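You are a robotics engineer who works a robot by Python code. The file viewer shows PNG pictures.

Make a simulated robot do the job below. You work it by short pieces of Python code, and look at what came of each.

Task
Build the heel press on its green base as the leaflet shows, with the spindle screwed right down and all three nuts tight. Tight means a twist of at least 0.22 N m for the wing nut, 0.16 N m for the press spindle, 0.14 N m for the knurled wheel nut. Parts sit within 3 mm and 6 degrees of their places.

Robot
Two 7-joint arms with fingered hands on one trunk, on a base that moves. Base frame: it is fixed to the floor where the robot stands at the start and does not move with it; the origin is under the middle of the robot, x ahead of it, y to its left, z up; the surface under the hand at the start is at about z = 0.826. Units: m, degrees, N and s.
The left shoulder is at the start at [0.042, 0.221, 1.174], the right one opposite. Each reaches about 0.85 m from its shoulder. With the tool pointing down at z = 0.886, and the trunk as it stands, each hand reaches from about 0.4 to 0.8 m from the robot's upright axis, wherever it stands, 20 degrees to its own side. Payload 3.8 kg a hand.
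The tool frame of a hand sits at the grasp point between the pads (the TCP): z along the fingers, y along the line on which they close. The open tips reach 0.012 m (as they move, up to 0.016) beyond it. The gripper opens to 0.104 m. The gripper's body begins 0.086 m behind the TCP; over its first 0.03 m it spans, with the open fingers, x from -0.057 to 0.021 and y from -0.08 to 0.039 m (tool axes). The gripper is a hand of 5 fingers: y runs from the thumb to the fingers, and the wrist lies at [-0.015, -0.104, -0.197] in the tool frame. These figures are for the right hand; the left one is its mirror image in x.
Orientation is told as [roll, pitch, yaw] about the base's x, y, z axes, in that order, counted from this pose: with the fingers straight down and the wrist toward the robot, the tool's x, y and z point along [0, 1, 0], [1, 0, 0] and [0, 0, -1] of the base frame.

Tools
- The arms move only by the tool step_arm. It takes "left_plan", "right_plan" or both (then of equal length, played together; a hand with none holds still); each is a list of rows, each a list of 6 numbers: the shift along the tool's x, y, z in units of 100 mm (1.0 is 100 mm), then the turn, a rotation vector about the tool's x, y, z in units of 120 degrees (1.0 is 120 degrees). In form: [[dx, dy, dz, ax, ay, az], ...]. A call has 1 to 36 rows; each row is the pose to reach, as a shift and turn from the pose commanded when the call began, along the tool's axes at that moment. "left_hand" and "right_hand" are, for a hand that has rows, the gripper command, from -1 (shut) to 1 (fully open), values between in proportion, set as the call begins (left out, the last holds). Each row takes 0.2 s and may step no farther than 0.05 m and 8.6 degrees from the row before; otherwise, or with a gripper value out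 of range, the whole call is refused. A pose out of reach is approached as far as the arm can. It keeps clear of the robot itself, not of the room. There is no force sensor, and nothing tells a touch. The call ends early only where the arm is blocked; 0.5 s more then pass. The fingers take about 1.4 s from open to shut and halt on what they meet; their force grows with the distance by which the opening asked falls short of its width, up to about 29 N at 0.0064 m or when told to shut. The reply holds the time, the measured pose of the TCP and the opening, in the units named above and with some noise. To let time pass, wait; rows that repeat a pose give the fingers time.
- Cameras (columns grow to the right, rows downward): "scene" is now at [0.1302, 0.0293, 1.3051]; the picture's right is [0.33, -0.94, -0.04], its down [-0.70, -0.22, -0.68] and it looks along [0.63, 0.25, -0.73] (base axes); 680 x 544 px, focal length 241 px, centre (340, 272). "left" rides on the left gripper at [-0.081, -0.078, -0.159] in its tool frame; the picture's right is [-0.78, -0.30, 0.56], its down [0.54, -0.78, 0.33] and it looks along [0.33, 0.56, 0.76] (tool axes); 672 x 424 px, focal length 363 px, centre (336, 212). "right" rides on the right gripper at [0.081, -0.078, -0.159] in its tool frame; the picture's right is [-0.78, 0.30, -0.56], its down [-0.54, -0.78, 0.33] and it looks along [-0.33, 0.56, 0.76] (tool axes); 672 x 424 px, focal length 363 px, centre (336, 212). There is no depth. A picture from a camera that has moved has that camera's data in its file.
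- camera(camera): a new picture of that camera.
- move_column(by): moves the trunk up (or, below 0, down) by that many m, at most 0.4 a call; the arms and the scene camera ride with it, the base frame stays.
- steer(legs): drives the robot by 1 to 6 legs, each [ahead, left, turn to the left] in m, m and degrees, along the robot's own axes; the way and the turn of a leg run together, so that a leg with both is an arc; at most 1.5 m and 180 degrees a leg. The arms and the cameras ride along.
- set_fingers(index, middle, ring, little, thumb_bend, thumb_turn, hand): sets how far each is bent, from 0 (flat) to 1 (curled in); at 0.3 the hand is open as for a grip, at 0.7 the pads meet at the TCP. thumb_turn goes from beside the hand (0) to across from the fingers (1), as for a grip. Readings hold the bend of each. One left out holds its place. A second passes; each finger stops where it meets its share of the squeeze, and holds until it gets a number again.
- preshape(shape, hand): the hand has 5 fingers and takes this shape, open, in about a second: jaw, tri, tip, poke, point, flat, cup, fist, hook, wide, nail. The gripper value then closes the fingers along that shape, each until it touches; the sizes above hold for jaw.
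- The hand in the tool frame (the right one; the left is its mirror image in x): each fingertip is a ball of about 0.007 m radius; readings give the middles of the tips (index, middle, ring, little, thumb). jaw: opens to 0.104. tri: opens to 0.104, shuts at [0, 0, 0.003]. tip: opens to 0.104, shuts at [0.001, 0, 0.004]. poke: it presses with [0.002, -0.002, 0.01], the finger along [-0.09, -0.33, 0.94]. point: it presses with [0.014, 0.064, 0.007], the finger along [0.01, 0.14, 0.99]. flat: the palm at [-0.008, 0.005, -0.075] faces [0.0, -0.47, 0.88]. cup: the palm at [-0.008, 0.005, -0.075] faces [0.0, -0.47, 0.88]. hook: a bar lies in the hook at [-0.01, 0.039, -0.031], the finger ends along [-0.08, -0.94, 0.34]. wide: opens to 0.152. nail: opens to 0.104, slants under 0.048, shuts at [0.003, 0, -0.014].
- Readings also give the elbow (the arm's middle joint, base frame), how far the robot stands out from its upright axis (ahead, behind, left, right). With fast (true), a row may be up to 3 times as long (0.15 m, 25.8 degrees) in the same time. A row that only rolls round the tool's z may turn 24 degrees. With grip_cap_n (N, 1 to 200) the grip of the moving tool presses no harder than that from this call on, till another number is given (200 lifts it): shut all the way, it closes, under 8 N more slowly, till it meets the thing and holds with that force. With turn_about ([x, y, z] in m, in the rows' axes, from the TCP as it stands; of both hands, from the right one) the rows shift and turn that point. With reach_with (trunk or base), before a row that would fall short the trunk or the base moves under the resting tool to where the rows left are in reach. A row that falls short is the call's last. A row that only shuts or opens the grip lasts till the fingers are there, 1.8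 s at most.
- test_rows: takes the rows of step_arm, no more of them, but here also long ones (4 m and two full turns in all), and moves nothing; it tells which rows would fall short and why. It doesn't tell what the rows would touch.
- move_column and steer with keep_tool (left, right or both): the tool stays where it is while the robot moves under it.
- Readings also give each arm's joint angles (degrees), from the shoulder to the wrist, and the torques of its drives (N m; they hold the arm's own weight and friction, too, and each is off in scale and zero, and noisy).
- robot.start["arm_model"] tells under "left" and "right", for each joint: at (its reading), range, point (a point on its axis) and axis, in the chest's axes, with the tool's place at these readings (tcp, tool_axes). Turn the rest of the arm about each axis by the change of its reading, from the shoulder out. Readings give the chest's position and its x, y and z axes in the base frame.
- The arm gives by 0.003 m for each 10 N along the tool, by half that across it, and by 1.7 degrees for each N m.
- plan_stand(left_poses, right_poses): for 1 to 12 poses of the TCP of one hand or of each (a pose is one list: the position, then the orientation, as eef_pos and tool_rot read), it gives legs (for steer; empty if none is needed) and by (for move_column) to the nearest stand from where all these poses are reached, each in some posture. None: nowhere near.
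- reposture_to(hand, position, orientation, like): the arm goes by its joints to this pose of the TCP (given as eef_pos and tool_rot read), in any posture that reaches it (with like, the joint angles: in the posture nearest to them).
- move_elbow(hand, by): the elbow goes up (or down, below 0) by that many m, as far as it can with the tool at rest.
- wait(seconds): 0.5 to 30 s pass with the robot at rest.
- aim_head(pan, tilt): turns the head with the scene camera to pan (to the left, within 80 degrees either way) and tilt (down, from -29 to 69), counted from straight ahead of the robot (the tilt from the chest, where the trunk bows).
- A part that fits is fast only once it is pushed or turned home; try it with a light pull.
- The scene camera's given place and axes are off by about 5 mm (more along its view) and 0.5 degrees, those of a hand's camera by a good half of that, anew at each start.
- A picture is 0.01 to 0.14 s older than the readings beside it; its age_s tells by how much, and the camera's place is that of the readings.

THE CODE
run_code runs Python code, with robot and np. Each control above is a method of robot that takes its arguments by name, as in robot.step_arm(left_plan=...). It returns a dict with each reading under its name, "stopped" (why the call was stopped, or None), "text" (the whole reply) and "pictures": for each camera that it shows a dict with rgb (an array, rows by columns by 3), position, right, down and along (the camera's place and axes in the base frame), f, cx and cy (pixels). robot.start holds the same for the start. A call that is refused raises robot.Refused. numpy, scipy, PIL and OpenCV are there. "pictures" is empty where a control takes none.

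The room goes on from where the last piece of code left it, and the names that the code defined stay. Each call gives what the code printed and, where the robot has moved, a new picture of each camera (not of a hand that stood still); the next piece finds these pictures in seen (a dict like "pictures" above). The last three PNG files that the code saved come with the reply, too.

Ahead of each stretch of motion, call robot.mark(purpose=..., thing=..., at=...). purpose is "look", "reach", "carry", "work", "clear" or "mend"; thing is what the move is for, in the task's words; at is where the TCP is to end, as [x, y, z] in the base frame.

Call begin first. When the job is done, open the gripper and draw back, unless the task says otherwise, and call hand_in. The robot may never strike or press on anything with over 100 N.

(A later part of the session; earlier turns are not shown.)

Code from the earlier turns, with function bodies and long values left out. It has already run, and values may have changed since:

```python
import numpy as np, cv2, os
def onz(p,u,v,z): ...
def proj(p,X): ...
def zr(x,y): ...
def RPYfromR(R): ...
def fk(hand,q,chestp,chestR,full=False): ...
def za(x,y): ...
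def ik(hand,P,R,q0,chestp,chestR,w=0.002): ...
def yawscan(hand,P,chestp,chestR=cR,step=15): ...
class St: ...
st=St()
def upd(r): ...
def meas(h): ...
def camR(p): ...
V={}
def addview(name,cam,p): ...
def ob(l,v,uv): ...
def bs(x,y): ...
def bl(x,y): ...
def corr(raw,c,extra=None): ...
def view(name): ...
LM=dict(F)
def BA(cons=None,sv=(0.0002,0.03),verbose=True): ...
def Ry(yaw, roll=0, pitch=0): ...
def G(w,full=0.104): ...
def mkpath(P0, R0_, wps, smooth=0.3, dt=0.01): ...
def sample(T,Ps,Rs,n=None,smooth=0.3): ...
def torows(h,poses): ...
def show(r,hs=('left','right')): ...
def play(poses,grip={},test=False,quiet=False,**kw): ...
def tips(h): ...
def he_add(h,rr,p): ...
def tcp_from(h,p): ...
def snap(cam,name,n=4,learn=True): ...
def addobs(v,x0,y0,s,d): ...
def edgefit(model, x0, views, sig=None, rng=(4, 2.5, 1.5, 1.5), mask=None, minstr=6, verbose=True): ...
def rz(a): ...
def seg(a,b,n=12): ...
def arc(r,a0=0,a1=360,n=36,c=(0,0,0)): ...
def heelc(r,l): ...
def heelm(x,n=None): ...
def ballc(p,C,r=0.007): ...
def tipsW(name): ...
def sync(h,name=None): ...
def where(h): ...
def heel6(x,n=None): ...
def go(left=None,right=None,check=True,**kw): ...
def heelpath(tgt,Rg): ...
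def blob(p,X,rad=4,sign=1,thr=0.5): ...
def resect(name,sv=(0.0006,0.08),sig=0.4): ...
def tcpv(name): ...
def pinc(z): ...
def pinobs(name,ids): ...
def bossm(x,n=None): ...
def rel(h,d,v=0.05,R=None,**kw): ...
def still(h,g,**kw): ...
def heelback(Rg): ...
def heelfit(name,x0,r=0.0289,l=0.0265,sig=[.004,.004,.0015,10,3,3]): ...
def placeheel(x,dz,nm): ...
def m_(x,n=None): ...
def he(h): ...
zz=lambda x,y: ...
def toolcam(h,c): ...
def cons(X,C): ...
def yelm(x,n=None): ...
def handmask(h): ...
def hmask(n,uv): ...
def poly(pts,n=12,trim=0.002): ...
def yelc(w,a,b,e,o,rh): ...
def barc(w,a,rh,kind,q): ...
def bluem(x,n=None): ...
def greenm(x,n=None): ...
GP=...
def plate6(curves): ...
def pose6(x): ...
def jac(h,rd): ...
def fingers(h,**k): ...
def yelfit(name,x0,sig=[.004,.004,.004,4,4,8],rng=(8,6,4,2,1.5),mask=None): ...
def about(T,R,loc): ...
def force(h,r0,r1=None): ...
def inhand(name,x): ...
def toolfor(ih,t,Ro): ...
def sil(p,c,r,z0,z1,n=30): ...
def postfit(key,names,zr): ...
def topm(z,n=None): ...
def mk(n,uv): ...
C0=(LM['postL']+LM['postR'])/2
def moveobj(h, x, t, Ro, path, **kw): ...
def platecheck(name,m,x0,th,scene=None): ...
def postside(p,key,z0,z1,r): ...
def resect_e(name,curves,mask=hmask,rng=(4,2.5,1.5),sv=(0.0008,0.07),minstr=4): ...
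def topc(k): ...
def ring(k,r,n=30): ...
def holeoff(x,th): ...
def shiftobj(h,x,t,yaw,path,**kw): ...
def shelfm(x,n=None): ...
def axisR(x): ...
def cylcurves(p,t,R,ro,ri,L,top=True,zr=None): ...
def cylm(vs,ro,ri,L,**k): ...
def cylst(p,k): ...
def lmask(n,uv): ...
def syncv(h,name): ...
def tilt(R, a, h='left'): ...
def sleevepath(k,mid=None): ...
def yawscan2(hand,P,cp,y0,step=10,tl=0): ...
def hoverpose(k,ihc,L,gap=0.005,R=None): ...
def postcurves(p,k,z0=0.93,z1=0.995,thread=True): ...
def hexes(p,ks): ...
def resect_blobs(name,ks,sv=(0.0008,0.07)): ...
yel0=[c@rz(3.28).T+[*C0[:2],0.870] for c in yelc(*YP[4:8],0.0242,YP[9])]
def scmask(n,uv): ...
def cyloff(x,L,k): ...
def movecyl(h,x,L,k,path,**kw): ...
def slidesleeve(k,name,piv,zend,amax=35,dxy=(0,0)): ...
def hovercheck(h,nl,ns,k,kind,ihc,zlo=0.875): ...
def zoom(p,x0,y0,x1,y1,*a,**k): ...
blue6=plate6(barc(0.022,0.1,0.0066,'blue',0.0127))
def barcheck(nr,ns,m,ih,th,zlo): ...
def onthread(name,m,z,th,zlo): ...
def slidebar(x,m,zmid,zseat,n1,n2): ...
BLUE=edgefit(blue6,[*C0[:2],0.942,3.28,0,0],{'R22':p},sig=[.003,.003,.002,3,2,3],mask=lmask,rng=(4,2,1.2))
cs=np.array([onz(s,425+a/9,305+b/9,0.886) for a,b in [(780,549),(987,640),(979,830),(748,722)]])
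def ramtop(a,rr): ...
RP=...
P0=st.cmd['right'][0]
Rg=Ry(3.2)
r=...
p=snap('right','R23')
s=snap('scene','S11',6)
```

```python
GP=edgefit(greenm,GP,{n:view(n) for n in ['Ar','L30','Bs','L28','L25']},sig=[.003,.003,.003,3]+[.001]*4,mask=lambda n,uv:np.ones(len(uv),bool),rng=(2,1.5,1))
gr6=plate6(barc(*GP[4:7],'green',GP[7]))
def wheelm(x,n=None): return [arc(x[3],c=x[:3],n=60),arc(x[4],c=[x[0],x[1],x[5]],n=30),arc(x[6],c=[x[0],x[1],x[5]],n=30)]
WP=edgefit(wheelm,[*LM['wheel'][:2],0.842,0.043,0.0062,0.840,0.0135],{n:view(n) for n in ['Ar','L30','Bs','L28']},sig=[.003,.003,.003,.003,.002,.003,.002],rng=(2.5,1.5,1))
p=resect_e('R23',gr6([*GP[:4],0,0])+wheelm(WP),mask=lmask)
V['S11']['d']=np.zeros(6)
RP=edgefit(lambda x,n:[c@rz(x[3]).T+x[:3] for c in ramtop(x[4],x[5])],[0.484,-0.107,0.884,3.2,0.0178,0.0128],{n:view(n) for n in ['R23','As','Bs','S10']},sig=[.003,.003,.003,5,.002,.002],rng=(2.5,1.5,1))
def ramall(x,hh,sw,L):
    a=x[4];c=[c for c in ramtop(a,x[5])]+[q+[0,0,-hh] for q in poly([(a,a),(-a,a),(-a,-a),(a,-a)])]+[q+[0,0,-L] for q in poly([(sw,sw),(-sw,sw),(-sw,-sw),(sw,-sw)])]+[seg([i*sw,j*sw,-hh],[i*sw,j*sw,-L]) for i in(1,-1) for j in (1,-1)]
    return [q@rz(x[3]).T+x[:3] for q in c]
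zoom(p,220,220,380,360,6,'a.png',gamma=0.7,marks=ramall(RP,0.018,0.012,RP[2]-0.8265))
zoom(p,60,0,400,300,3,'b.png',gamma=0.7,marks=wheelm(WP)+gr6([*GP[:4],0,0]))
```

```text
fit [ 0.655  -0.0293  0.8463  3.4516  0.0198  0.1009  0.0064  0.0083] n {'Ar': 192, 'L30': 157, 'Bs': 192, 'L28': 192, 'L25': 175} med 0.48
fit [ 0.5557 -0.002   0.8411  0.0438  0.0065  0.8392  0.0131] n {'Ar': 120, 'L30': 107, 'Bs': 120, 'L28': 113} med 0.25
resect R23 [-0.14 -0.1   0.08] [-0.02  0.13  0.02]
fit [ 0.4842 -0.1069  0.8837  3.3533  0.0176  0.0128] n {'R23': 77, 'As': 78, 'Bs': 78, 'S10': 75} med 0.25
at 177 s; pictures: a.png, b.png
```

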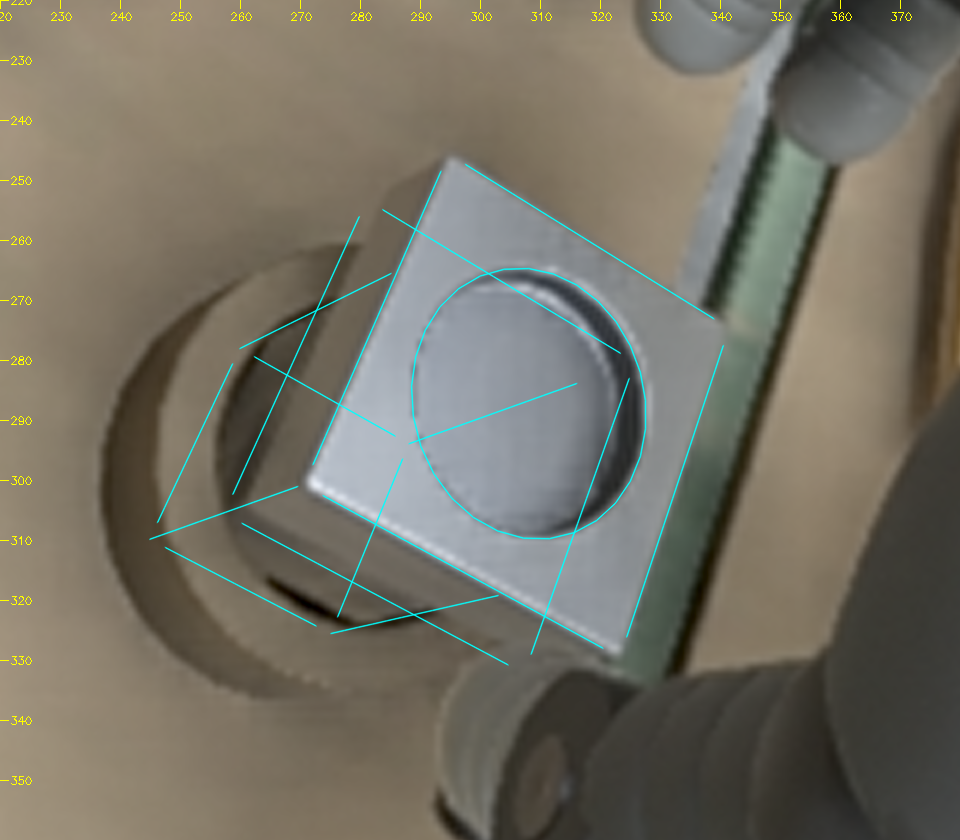

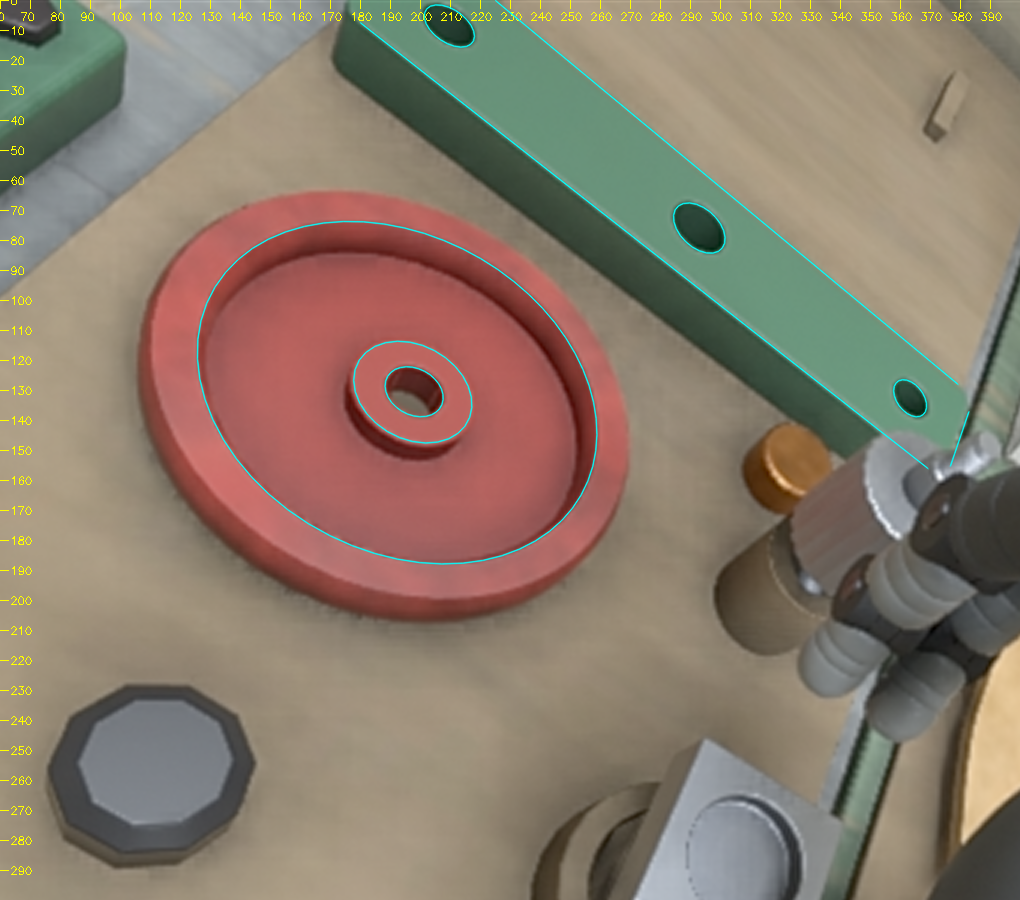

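```python
syncv('right','R23');r0=dict(st.r)
gp=np.array([RP[0]+0.001,RP[1],0.8805]);Rg=Ry(RP[3])
r=go(right=[(gp+[0,0,0.018],Rg,0.03),(gp,None,0.04)],quiet=True);where('right');Fz=force('right',r0);print(Fz);assert Fz[2]<5
still('right',-1,grip_cap_n=15,quiet=True);tips('right')
robot.mark(purpose='carry',thing='ram',at=[C0[0],C0[1],0.953])
r=rel('right',[0,0,0.04],0.05,quiet=True);tips('right')
p=snap('right','R24');p=resect_e('R24',gr6([*GP[:4],0,0])+wheelm(WP),mask=lmask);Pt,Rt=tcpv('R24')
ram6=plate6(ramtop(0.0176,0.0128))
x=edgefit(ram6,[*(Pt+[-0.001,0,0.003]),RP[3],0,0],{'R24':p},sig=[.003,.003,.001,4,2,2],rng=(5,3,1.5))
ih=inhand('R24',x);print(ih[0])
def ram6all(x,sw=0.012,L=0.057,hh=0.016):
    a=0.0176;c=ramtop(a,0.0128)+[q+[0,0,-hh] for q in poly([(a,a),(-a,a),(-a,-a),(a,-a)])]+[q+[0,0,-L] for q in poly([(sw,sw),(-sw,sw),(-sw,-sw),(sw,-sw)])]+[seg([i*sw,j*sw,-hh],[i*sw,j*sw,-L]) for i in(1,-1) for j in (1,-1)]
    Ro,t=pose6(x);return [q@Ro.T+t for q in c]
zoom(p,220,200,400,360,6,'a.png',gamma=0.7,marks=ram6all(x));zoom(p,220,200,400,360,6,'b.png',gamma=0.6)
```

```text
syncv right [ 0.2 -0.2  0.1] [ 0.486  -0.1081  0.9084] [-0.05 -0.22  3.27]
right at [ 0.4841 -0.1074  0.8801] [ 0.03 -0.06  3.38] err [-1.1 -0.5 -0.4] [ 0.03 -0.05  0.02]
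[-0.5  0.2  2.1]
right tri w 0.0315 bend [0.58, 0.58, 0.98, 1.0, 0.58, 1.0] tips [[0.0081, 0.0216, 0.004], [-0.0086, 0.0229, 0.0041], [-0.0255, -0.007, -0.0597], [-0.0351, -0.007, -0.0677], [-0.0008, -0.0227, 0.0032]]
right tri w 0.0311 bend [0.58, 0.58, 1.0, 1.0, 0.58, 1.0] tips [[0.0081, 0.0216, 0.004], [-0.0091, 0.0215, 0.0034], [-0.0254, -0.0044, -0.0659], [-0.0369, -0.0065, -0.0706], [-0.0008, -0.0227, 0.0032]]
resect R24 [-0.82 -0.27 -0.06] [-0.01  0.08  0.04]
fit [ 0.4836 -0.108   0.924   3.9745 -0.2523 -0.5904] n {'R24': 71} med 0.27
[-0.00033338 -0.00229106 -0.00194201]
at 182 s; pictures: scene, right, a.png, b.png
```

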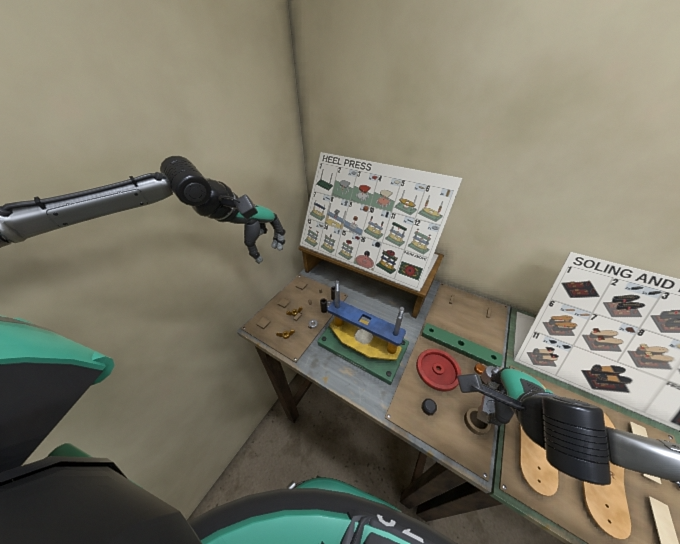

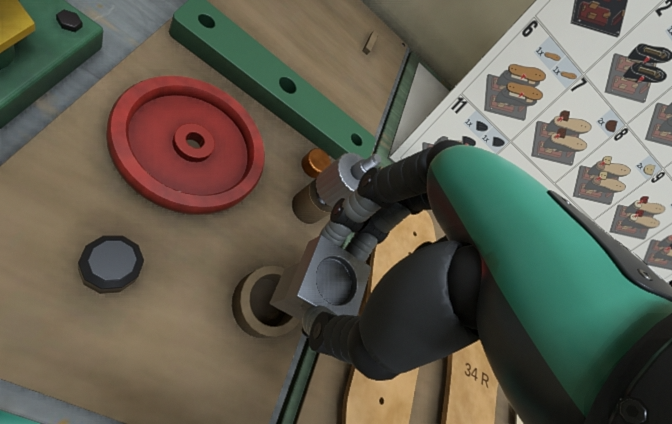

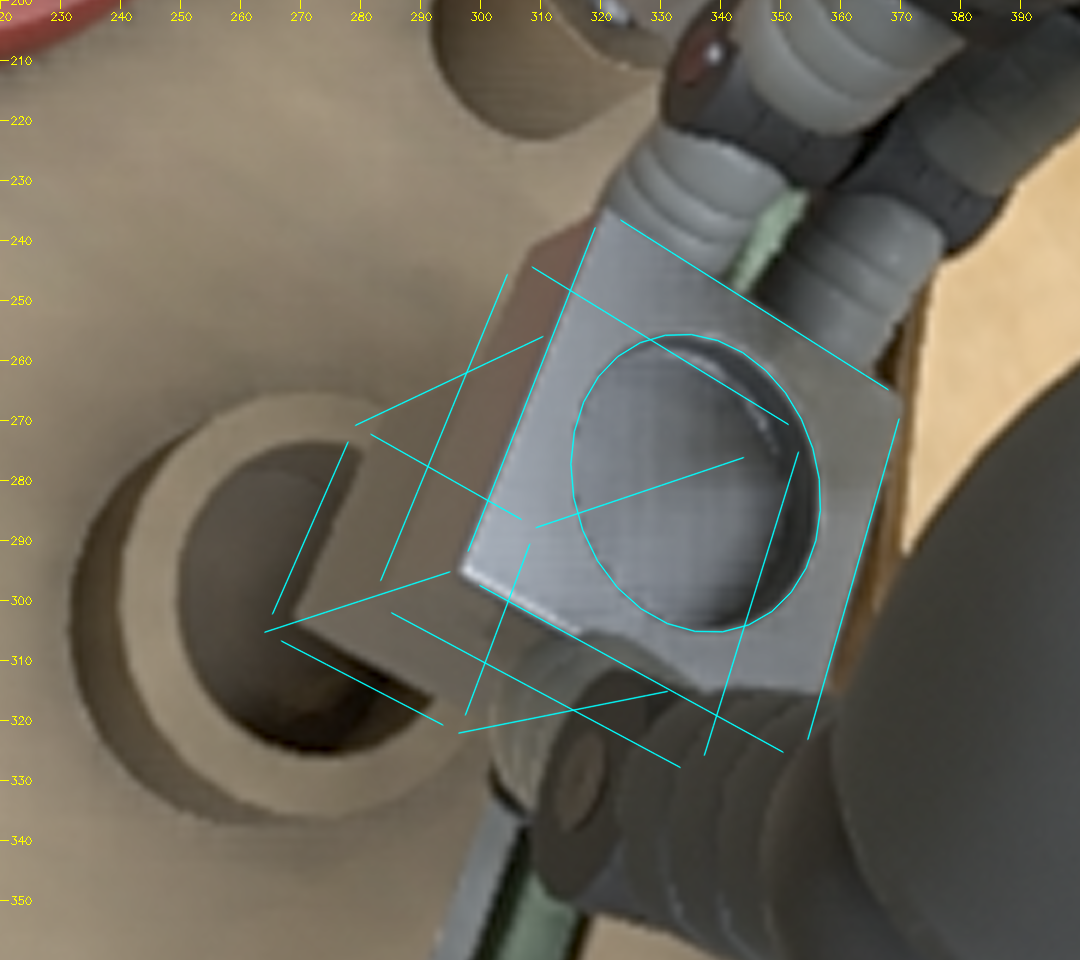

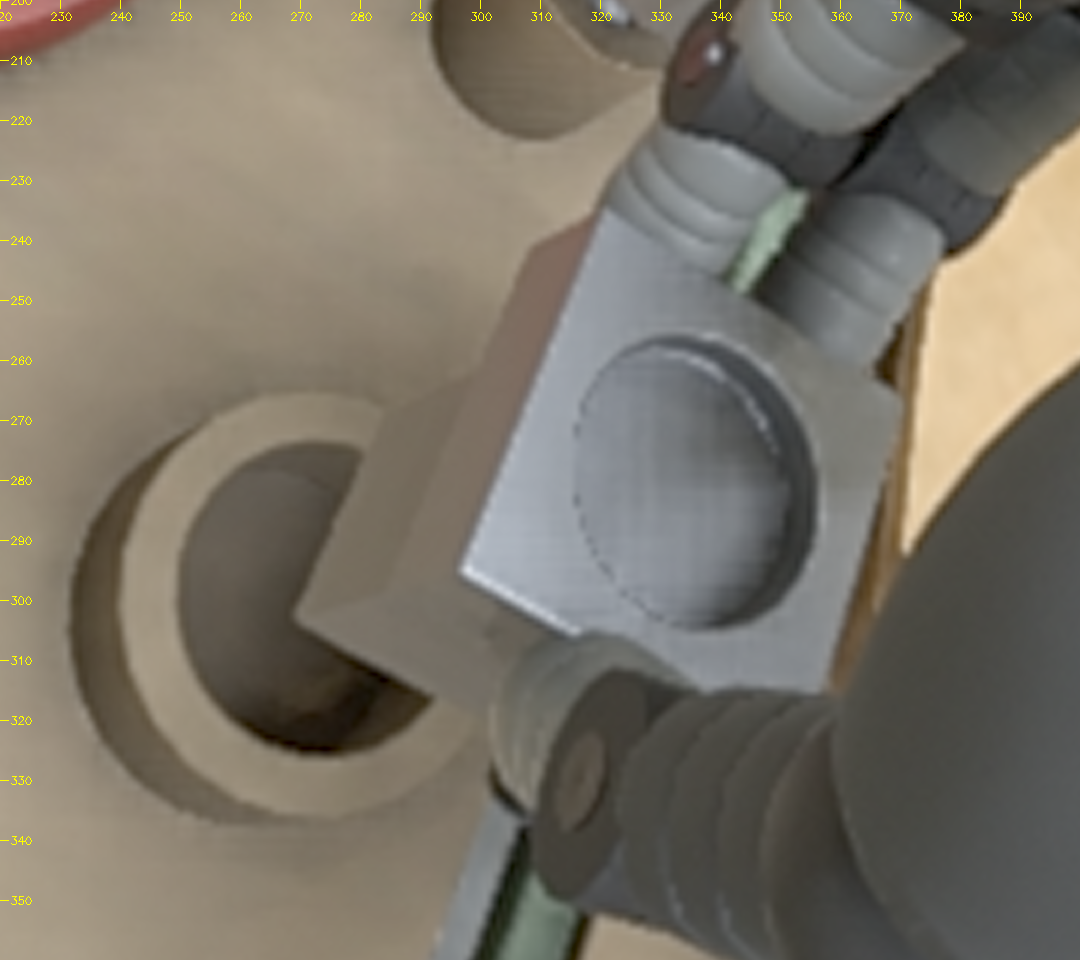

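```python
syncv('right','R24')
Ro=rz(BLUE[3]);Pg,Rg=toolfor(ih,[BLUE[0],BLUE[1],0.941+0.006+0.057],Ro);Rg=Ry(RPYfromR(Rg)[2]);print(Pg,RPYfromR(Rg))
r=go(right=[([0.478,-0.07,0.965],Rg,0.15),([0.443,0.05,1.012],Rg,0.2),([0.44,0.185,1.014],Rg,0.2),([0.465,Pg[1],1.014],Rg,0.12),(Pg+[0,0,0.008],Rg,0.1),(Pg,Rg,0.04)]);tips('right')
p=snap('right','R25');s=snap('scene','S12',8)
blue0=blue6([*BLUE[:4],0,0])
p=resect_e('R25',[topc('postL')]+postcurves(p,'postL',0.95,0.995,False)+blue0[:2]+st.extraR(p),mask=lmask)
s=resect_e('S12',postcurves(s,'postL',0.95,0.995,False)+postcurves(s,'postR',0.95,0.995,False)+yel0[1:6]+blue0[:3],mask=lmask,rng=(2,1.5,1))
Pt,Rt=tcpv('R25')
def ramfull(x,n=None):
    sw,L,hh=x[6:9];a=0.0176;Ro,t=pose6(x)
    c=[seg([-sw+.002,sw,-L],[sw-.002,sw,-L],14),seg([-sw,sw-.002,-L],[-sw,-0.002,-L],10),seg([sw,sw,-L+0.002],[sw,sw,-L+0.018],12)]
    c+=ramtop(a,0.0128)+[seg([a,a,-0.002],[a,a,-hh+0.002],8),seg([a-0.002,a,-hh],[0.006,a,-hh],6)]
    return [q@Ro.T+t for q in c]
x=edgefit(ram6,[*(Pt+Rt@ih[0]),BLUE[3],0,0],{'R25':p},sig=[.003,.003,.001,4,1,1],rng=(4,2,1.5))
x=edgefit(ramfull,[*x,0.012,0.051,0.014],{'R25':p},sig=[.002,.002,.001,3,1.5,1.5,.0005,.004,.002],rng=(4,2,1.5),minstr=3)
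a=zoom(p,230,210,390,340,6,'a.png',gamma=0.7,marks=ramfull(x)+blue0)
u=proj(s,x[:3]);zoom(s,u[0]-35,u[1]-25,u[0]+35,u[1]+45,14,'b.png',gamma=0.7,marks=ram6all(x[:6],x[6],x[7],x[8])+blue0)
```

```text
syncv right [ 0.6 -0.6  1.5] [ 0.4858 -0.1076  0.922 ] [0.12 0.12 3.33]
[0.51505422 0.19452417 1.00203189] [0.         0.         2.73814285]
t=185.6 stopped=None
 right pos [0.5154 0.1956 0.9997] rot [0.1, 0.0, 2.7] w 0.0001 err(mm) [ 0.3  1.1 -2.3] (deg) [ 0.1  0.  -0. ]
   q [89.6, 3.0, -103.7, 90.0, -128.5, 84.6, -74.2] tq [21.19, -0.51, 10.18, 0.12, -0.78, 0.31, 0.23] elbow [0.4481, -0.142, 1.2761]
 TEXT: ["right joints allow a turn about the tool's z of: [70.0, -70.0]"]
right tri w 0.0001 bend [0.7, 0.71, 1.0, 1.0, 0.7, 1.0] tips [[0.0075, 0.003, 0.0051], [-0.0092, 0.0033, 0.0029], [-0.0252, -0.0061, -0.0638], [-0.0364, -0.007, -0.0688], [-0.0009, -0.0025, 0.0016]]
resect R25 [ 0.96  0.47 -0.15] [ 0.04  0.08 -0.05]
resect S12 [0.57 1.08 1.88] [ 0.05 -0.02  0.01]
fit [ 0.5127  0.1928  1.0023  0.1017  1.4804 -0.9278] n {'R25': 36} med 0.56
fit [ 0.5128  0.1925  1.0018  0.3388  1.2597 -0.6253  0.0122  0.0487  0.0123] n {'R25': 62} med 0.79
at 186 s; pictures: scene, right, a.png, b.png
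```

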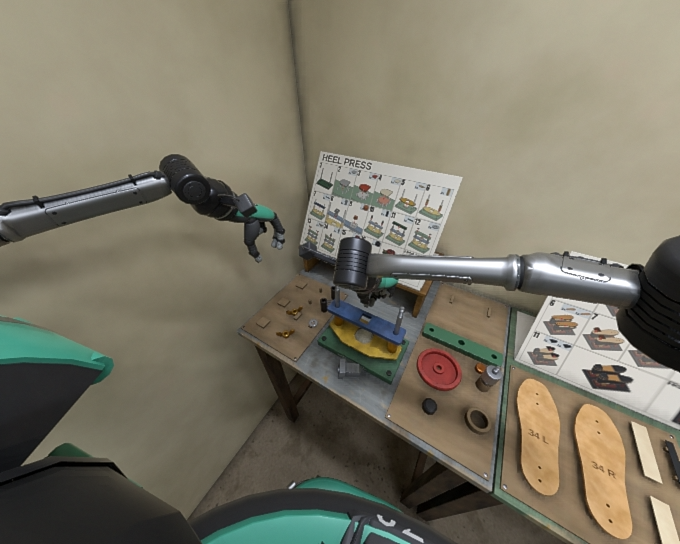

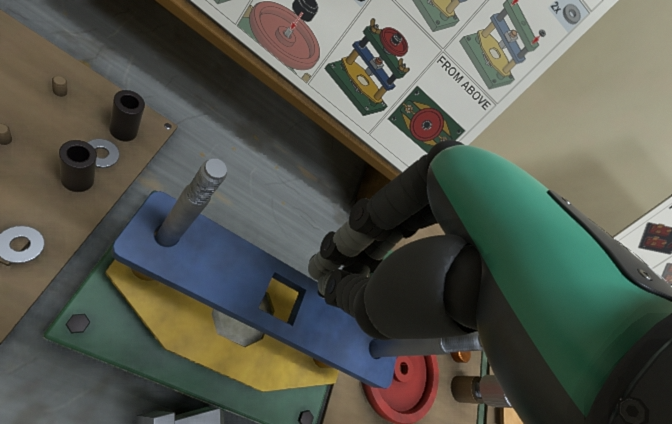

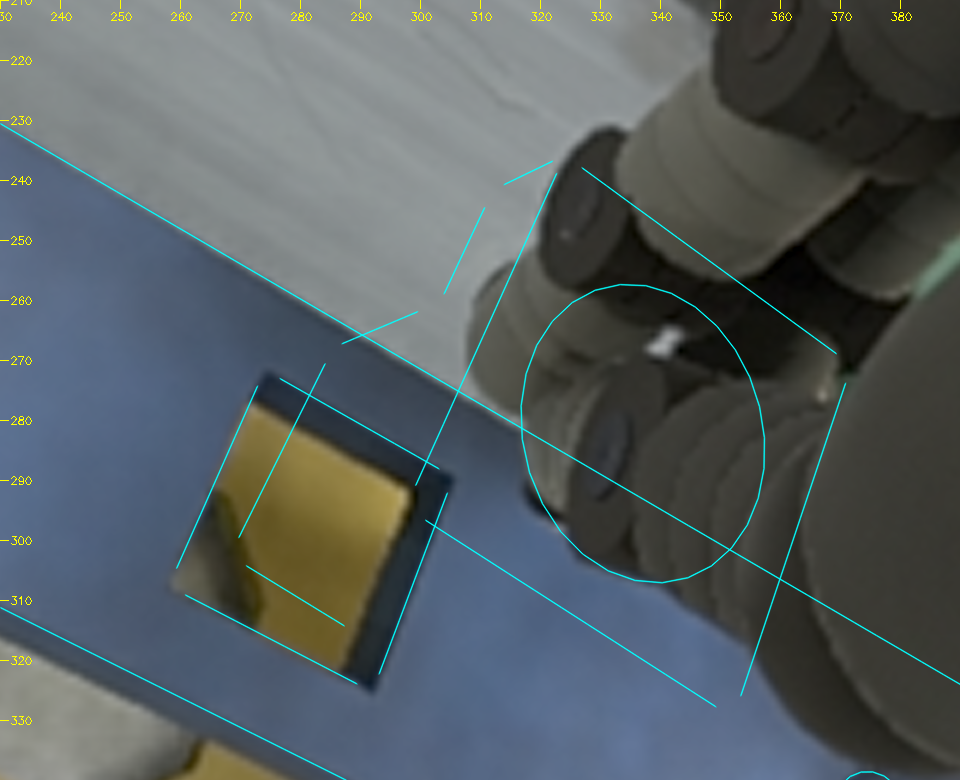

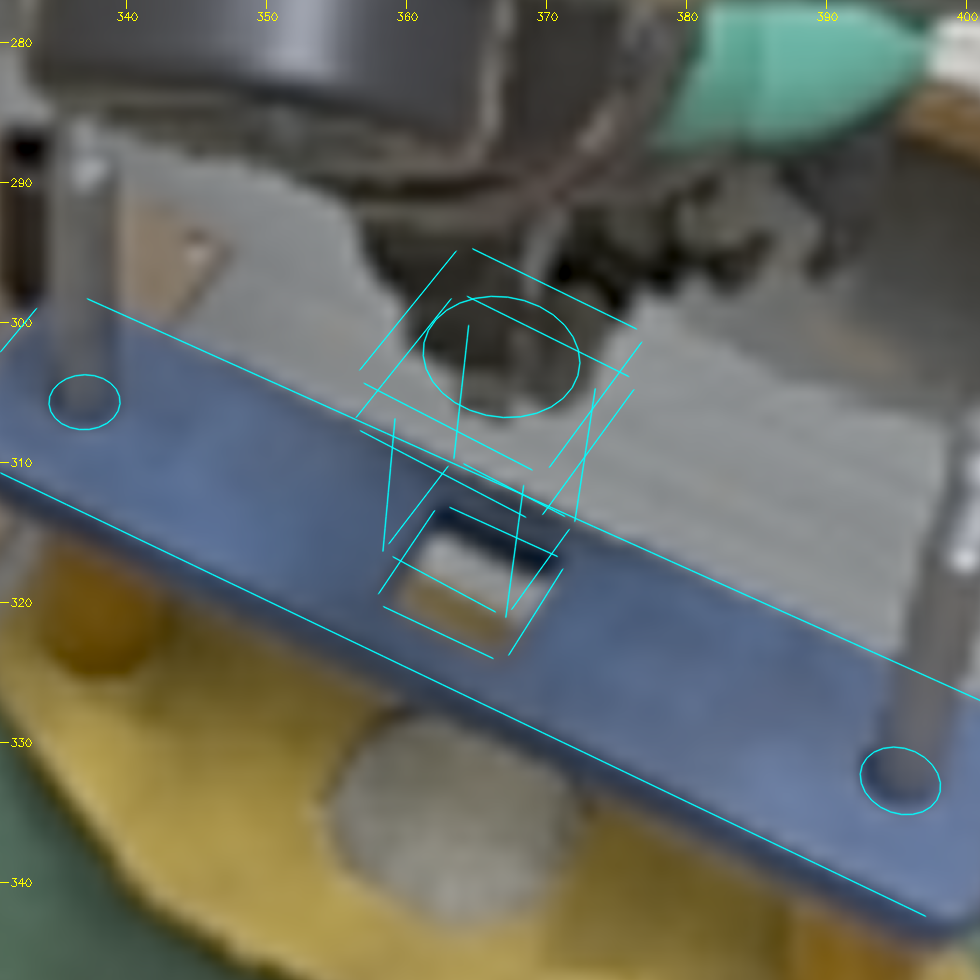

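```python
s=view('S12');p=view('R25')
zoom(s,315,325,395,400,13,'a.png',gamma=0.7)
zoom(p,100,360,260,424,7,'b.png',gamma=0.7)
l=snap('left','L31');zoom(l,0,0,672,424,2,'c.png',gamma=0.7,step=20)
```

```text
at 186 s; pictures: a.png, b.png, c.png
```

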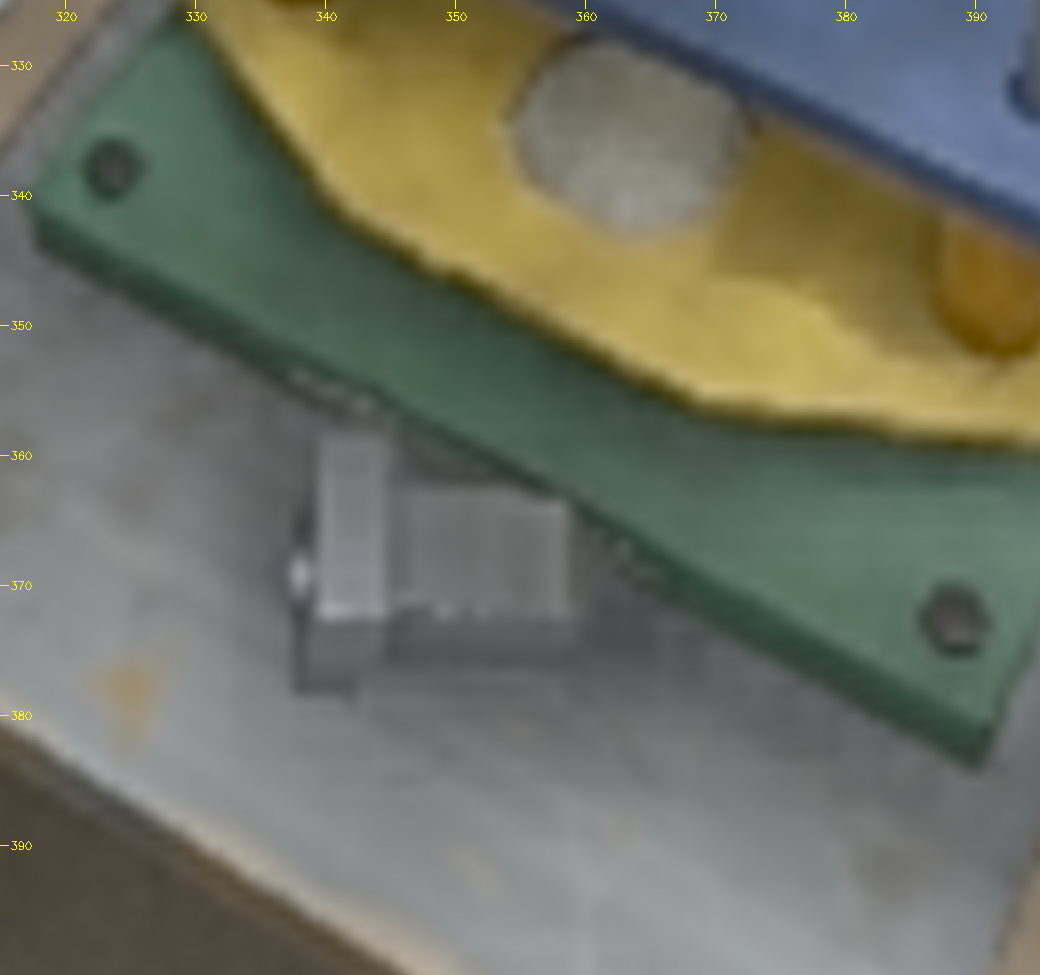

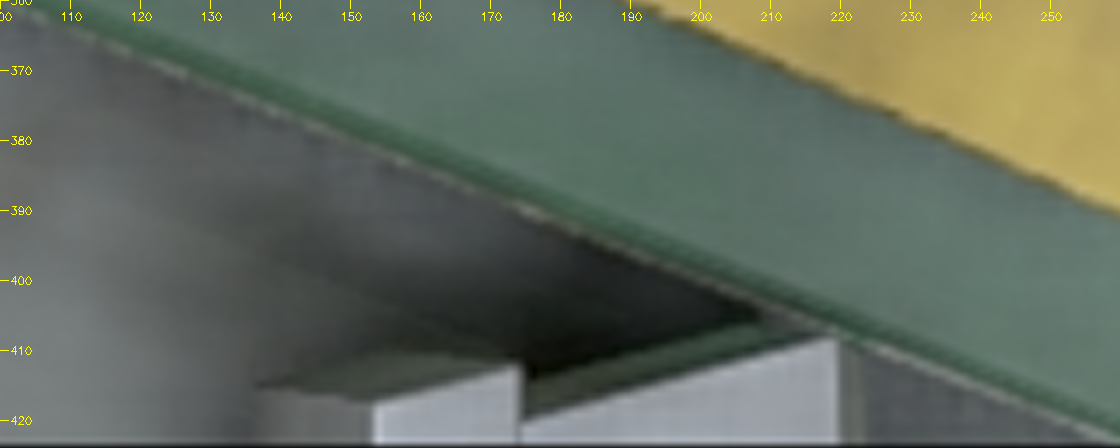

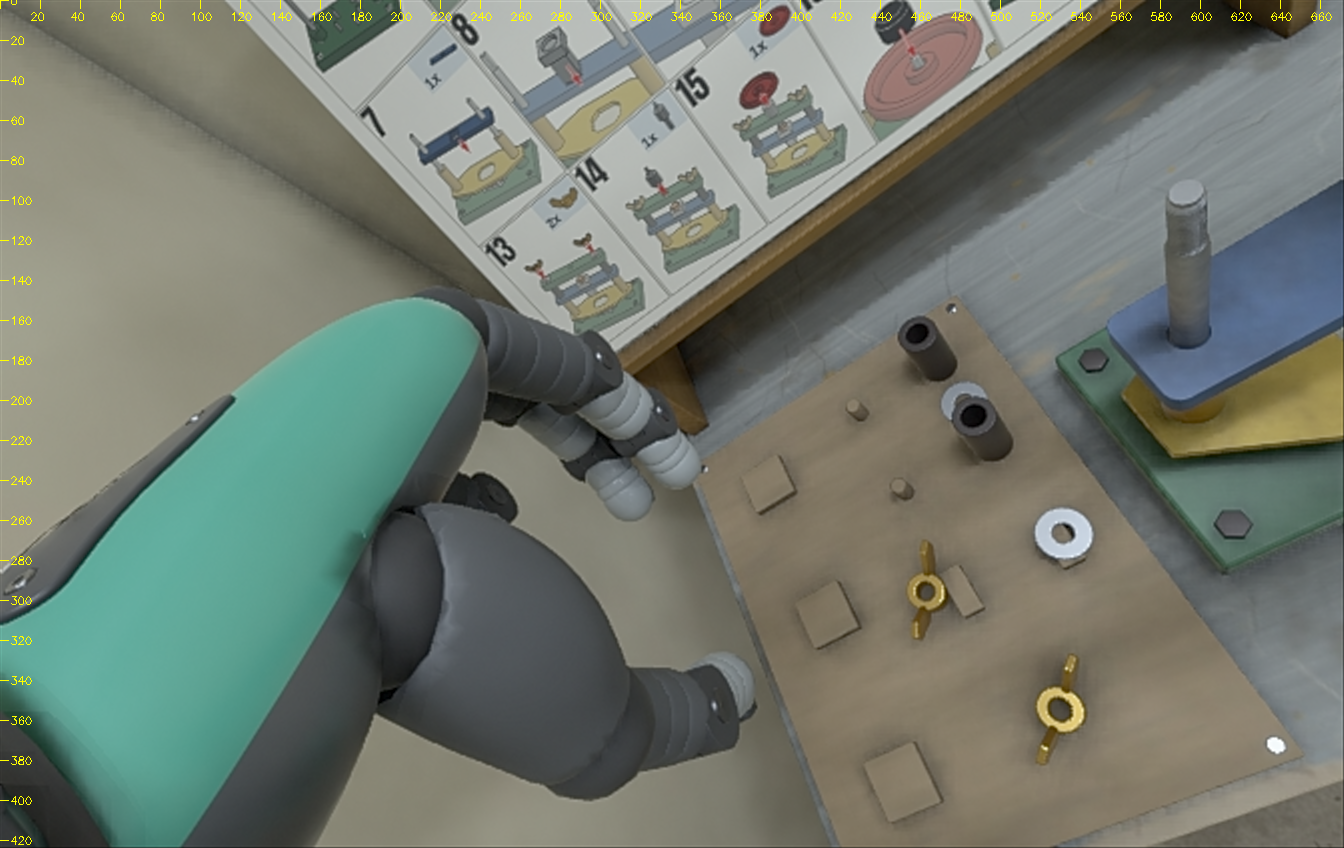

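```python
for z,pts in [(0.860,[(318,437),(392,432),(388,618),(318,618)]),(0.851,[(405,485),(570,498),(573,615),(400,610)]),(0.8245,[(296,690),(355,695)])]:
    print(np.round([onz(s,315+a/13,325+b/13,z) for a,b in pts],4).tolist())
print(np.round([onz(p,100+a/7,360+b/7,z) for a,b,z in [(372,403,.86),(521,364,.86),(837,337,.849),(258,385,.8245)]],4))
def lying(x):
    # x: head-top centre xyz, heading of the axis (head->shank), dip
    a=np.radians(x[3]);dp=np.radians(x[4]);ax=np.array([np.cos(a)*np.cos(dp),np.sin(a)*np.cos(dp),-np.sin(dp)])
    Z=-ax;Xv=np.array([-np.sin(a),np.cos(a),0]);Yv=np.cross(Z,Xv);return np.stack([Xv,Yv,Z],1),np.array(x[:3])
def lyingm(x,n=None):
    R,t=lying(x);a=0.018;sw,L,hh=x[5:8];up=1 if R[2,1]>0 else -1
    c=[seg([-a+.002,up*a,0],[a-.002,up*a,0],14),seg([-a+.002,up*a,-hh],[a-.002,up*a,-hh],14),seg([a,up*a,-.002],[a,up*a,-hh+.002],6),seg([-a,up*a,-.002],[-a,up*a,-hh+.002],6),
       seg([sw,up*sw,-hh-.006],[sw,up*sw,-L+.002],14),seg([-sw,up*sw,-hh-.006],[-sw,up*sw,-L+.002],14),seg([-sw+.002,up*sw,-L],[sw-.002,up*sw,-L],10)]
    return [q@R.T+t for q in c]
```

```text
[[0.4262, 0.2106, 0.86], [0.435, 0.1994, 0.86], [0.4042, 0.1797, 0.86], [0.3969, 0.1903, 0.86]]
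[[0.4314, 0.1939, 0.851], [0.4471, 0.1663, 0.851], [0.4277, 0.1539, 0.851], [0.4103, 0.181, 0.851]]
[[0.3966, 0.1957, 0.8245], [0.4022, 0.1858, 0.8245]]
[[0.4269 0.2117 0.86  ]
 [0.4345 0.201  0.86  ]
 [0.4485 0.1695 0.849 ]
 [0.4238 0.216  0.8245]]
at 186 s; pictures: none, as the robot has not moved
```

```python
xl=edgefit(lyingm,[0.4105,0.2025,0.8445,-54.6,9.5,0.012,0.05,0.014],{'S12':s,'R25':p},sig=[.003,.003,.001,5,1,.0005,.003,.002],rng=(2,1.5,1),minstr=4)
Rl,tl=lying(xl);print(np.round(Rl,3))
zoom(s,325,345,375,390,16,'a.png',gamma=0.7,marks=lyingm(xl))
for i in range(-6,0):
    rd=st.log[i][2];print(rd['t'],rd['right_eef_pos'],rd['right_joint torques'],rd['right_width'])
print(force('right',st.log[-4][2],st.log[-2][2]),force('right',st.log[-3][2],st.log[-2][2]))
```

```text
fit [ 4.10400e-01  2.03700e-01  8.42300e-01 -5.61204e+01  1.02695e+01
  1.23000e-02  4.91000e-02  1.28000e-02] n {'S12': 78, 'R25': 27} med 0.12
[[ 0.83  -0.099 -0.549]
 [ 0.557  0.148  0.817]
 [ 0.    -0.984  0.178]]
172.0 [0.514, 0.1952, 0.9453] [20.86, 1.65, 10.29, -2.01, -0.62, 0.48, 0.12] 0.0587
177.2 [0.4856, -0.1082, 0.9066] [15.27, 0.59, 7.84, 3.5, -0.76, 0.57, 0.26] 0.0535
178.7 [0.486, -0.1055, 0.8793] [15.11, 1.02, 7.23, 2.98, -0.7, 0.46, 0.12] 0.0535
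180.4 [0.486, -0.106, 0.8792] [15.65, 0.35, 8.42, 3.43, -0.75, 0.59, 0.2] 0.0315
182.0 [0.4855, -0.107, 0.9214] [16.61, 0.37, 9.36, 3.3, -0.97, 0.4, 0.18] 0.0311
185.6 [0.5154, 0.1956, 0.9997] [21.19, -0.51, 10.18, 0.12, -0.78, 0.31, 0.23] 0.0001
[ 0.1 -0.7 -3.9] [-0.7 -0.9 -0.8]
at 186 s; pictures: a.png
```

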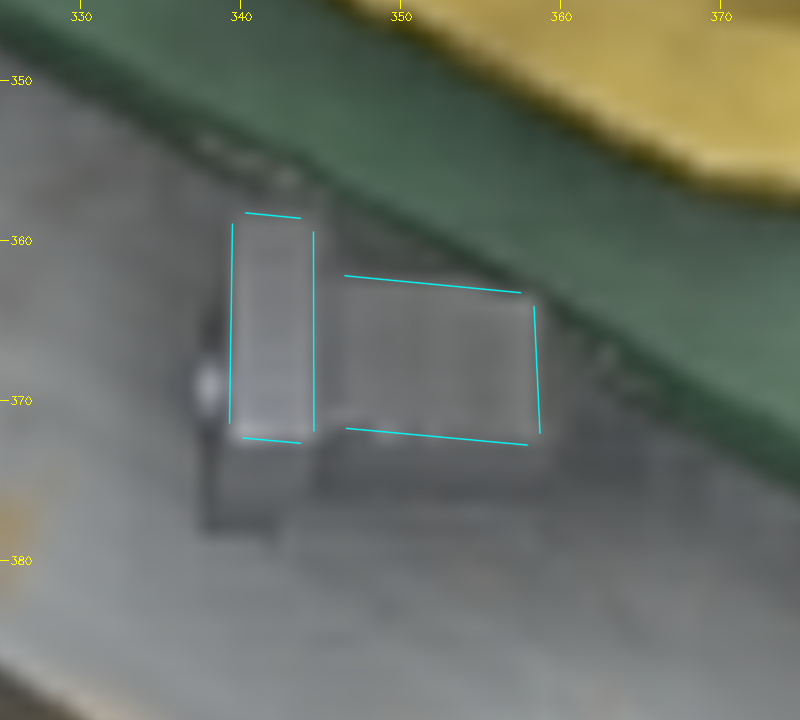

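```python
import inspect
from PIL import Image
s=snap('scene','S13');l=snap('left','L32');r_=snap('right','R26')
Image.fromarray(np.clip(s['rgb'],0,255).astype('uint8')).resize((1360,1088),Image.LANCZOS).save('s.png')
Image.fromarray(np.clip(l['rgb'],0,255).astype('uint8')).resize((1344,848),Image.LANCZOS).save('l.png')
Image.fromarray(np.clip(r_['rgb'],0,255).astype('uint8')).resize((1344,848),Image.LANCZOS).save('r.png')
print(xl)
```

```text
[ 4.10398809e-01  2.03705111e-01  8.42334913e-01 -5.61204120e+01
  1.02695039e+01  1.22538545e-02  4.91395760e-02  1.28429837e-02]
at 186 s; pictures: s.png, l.png, r.png
```

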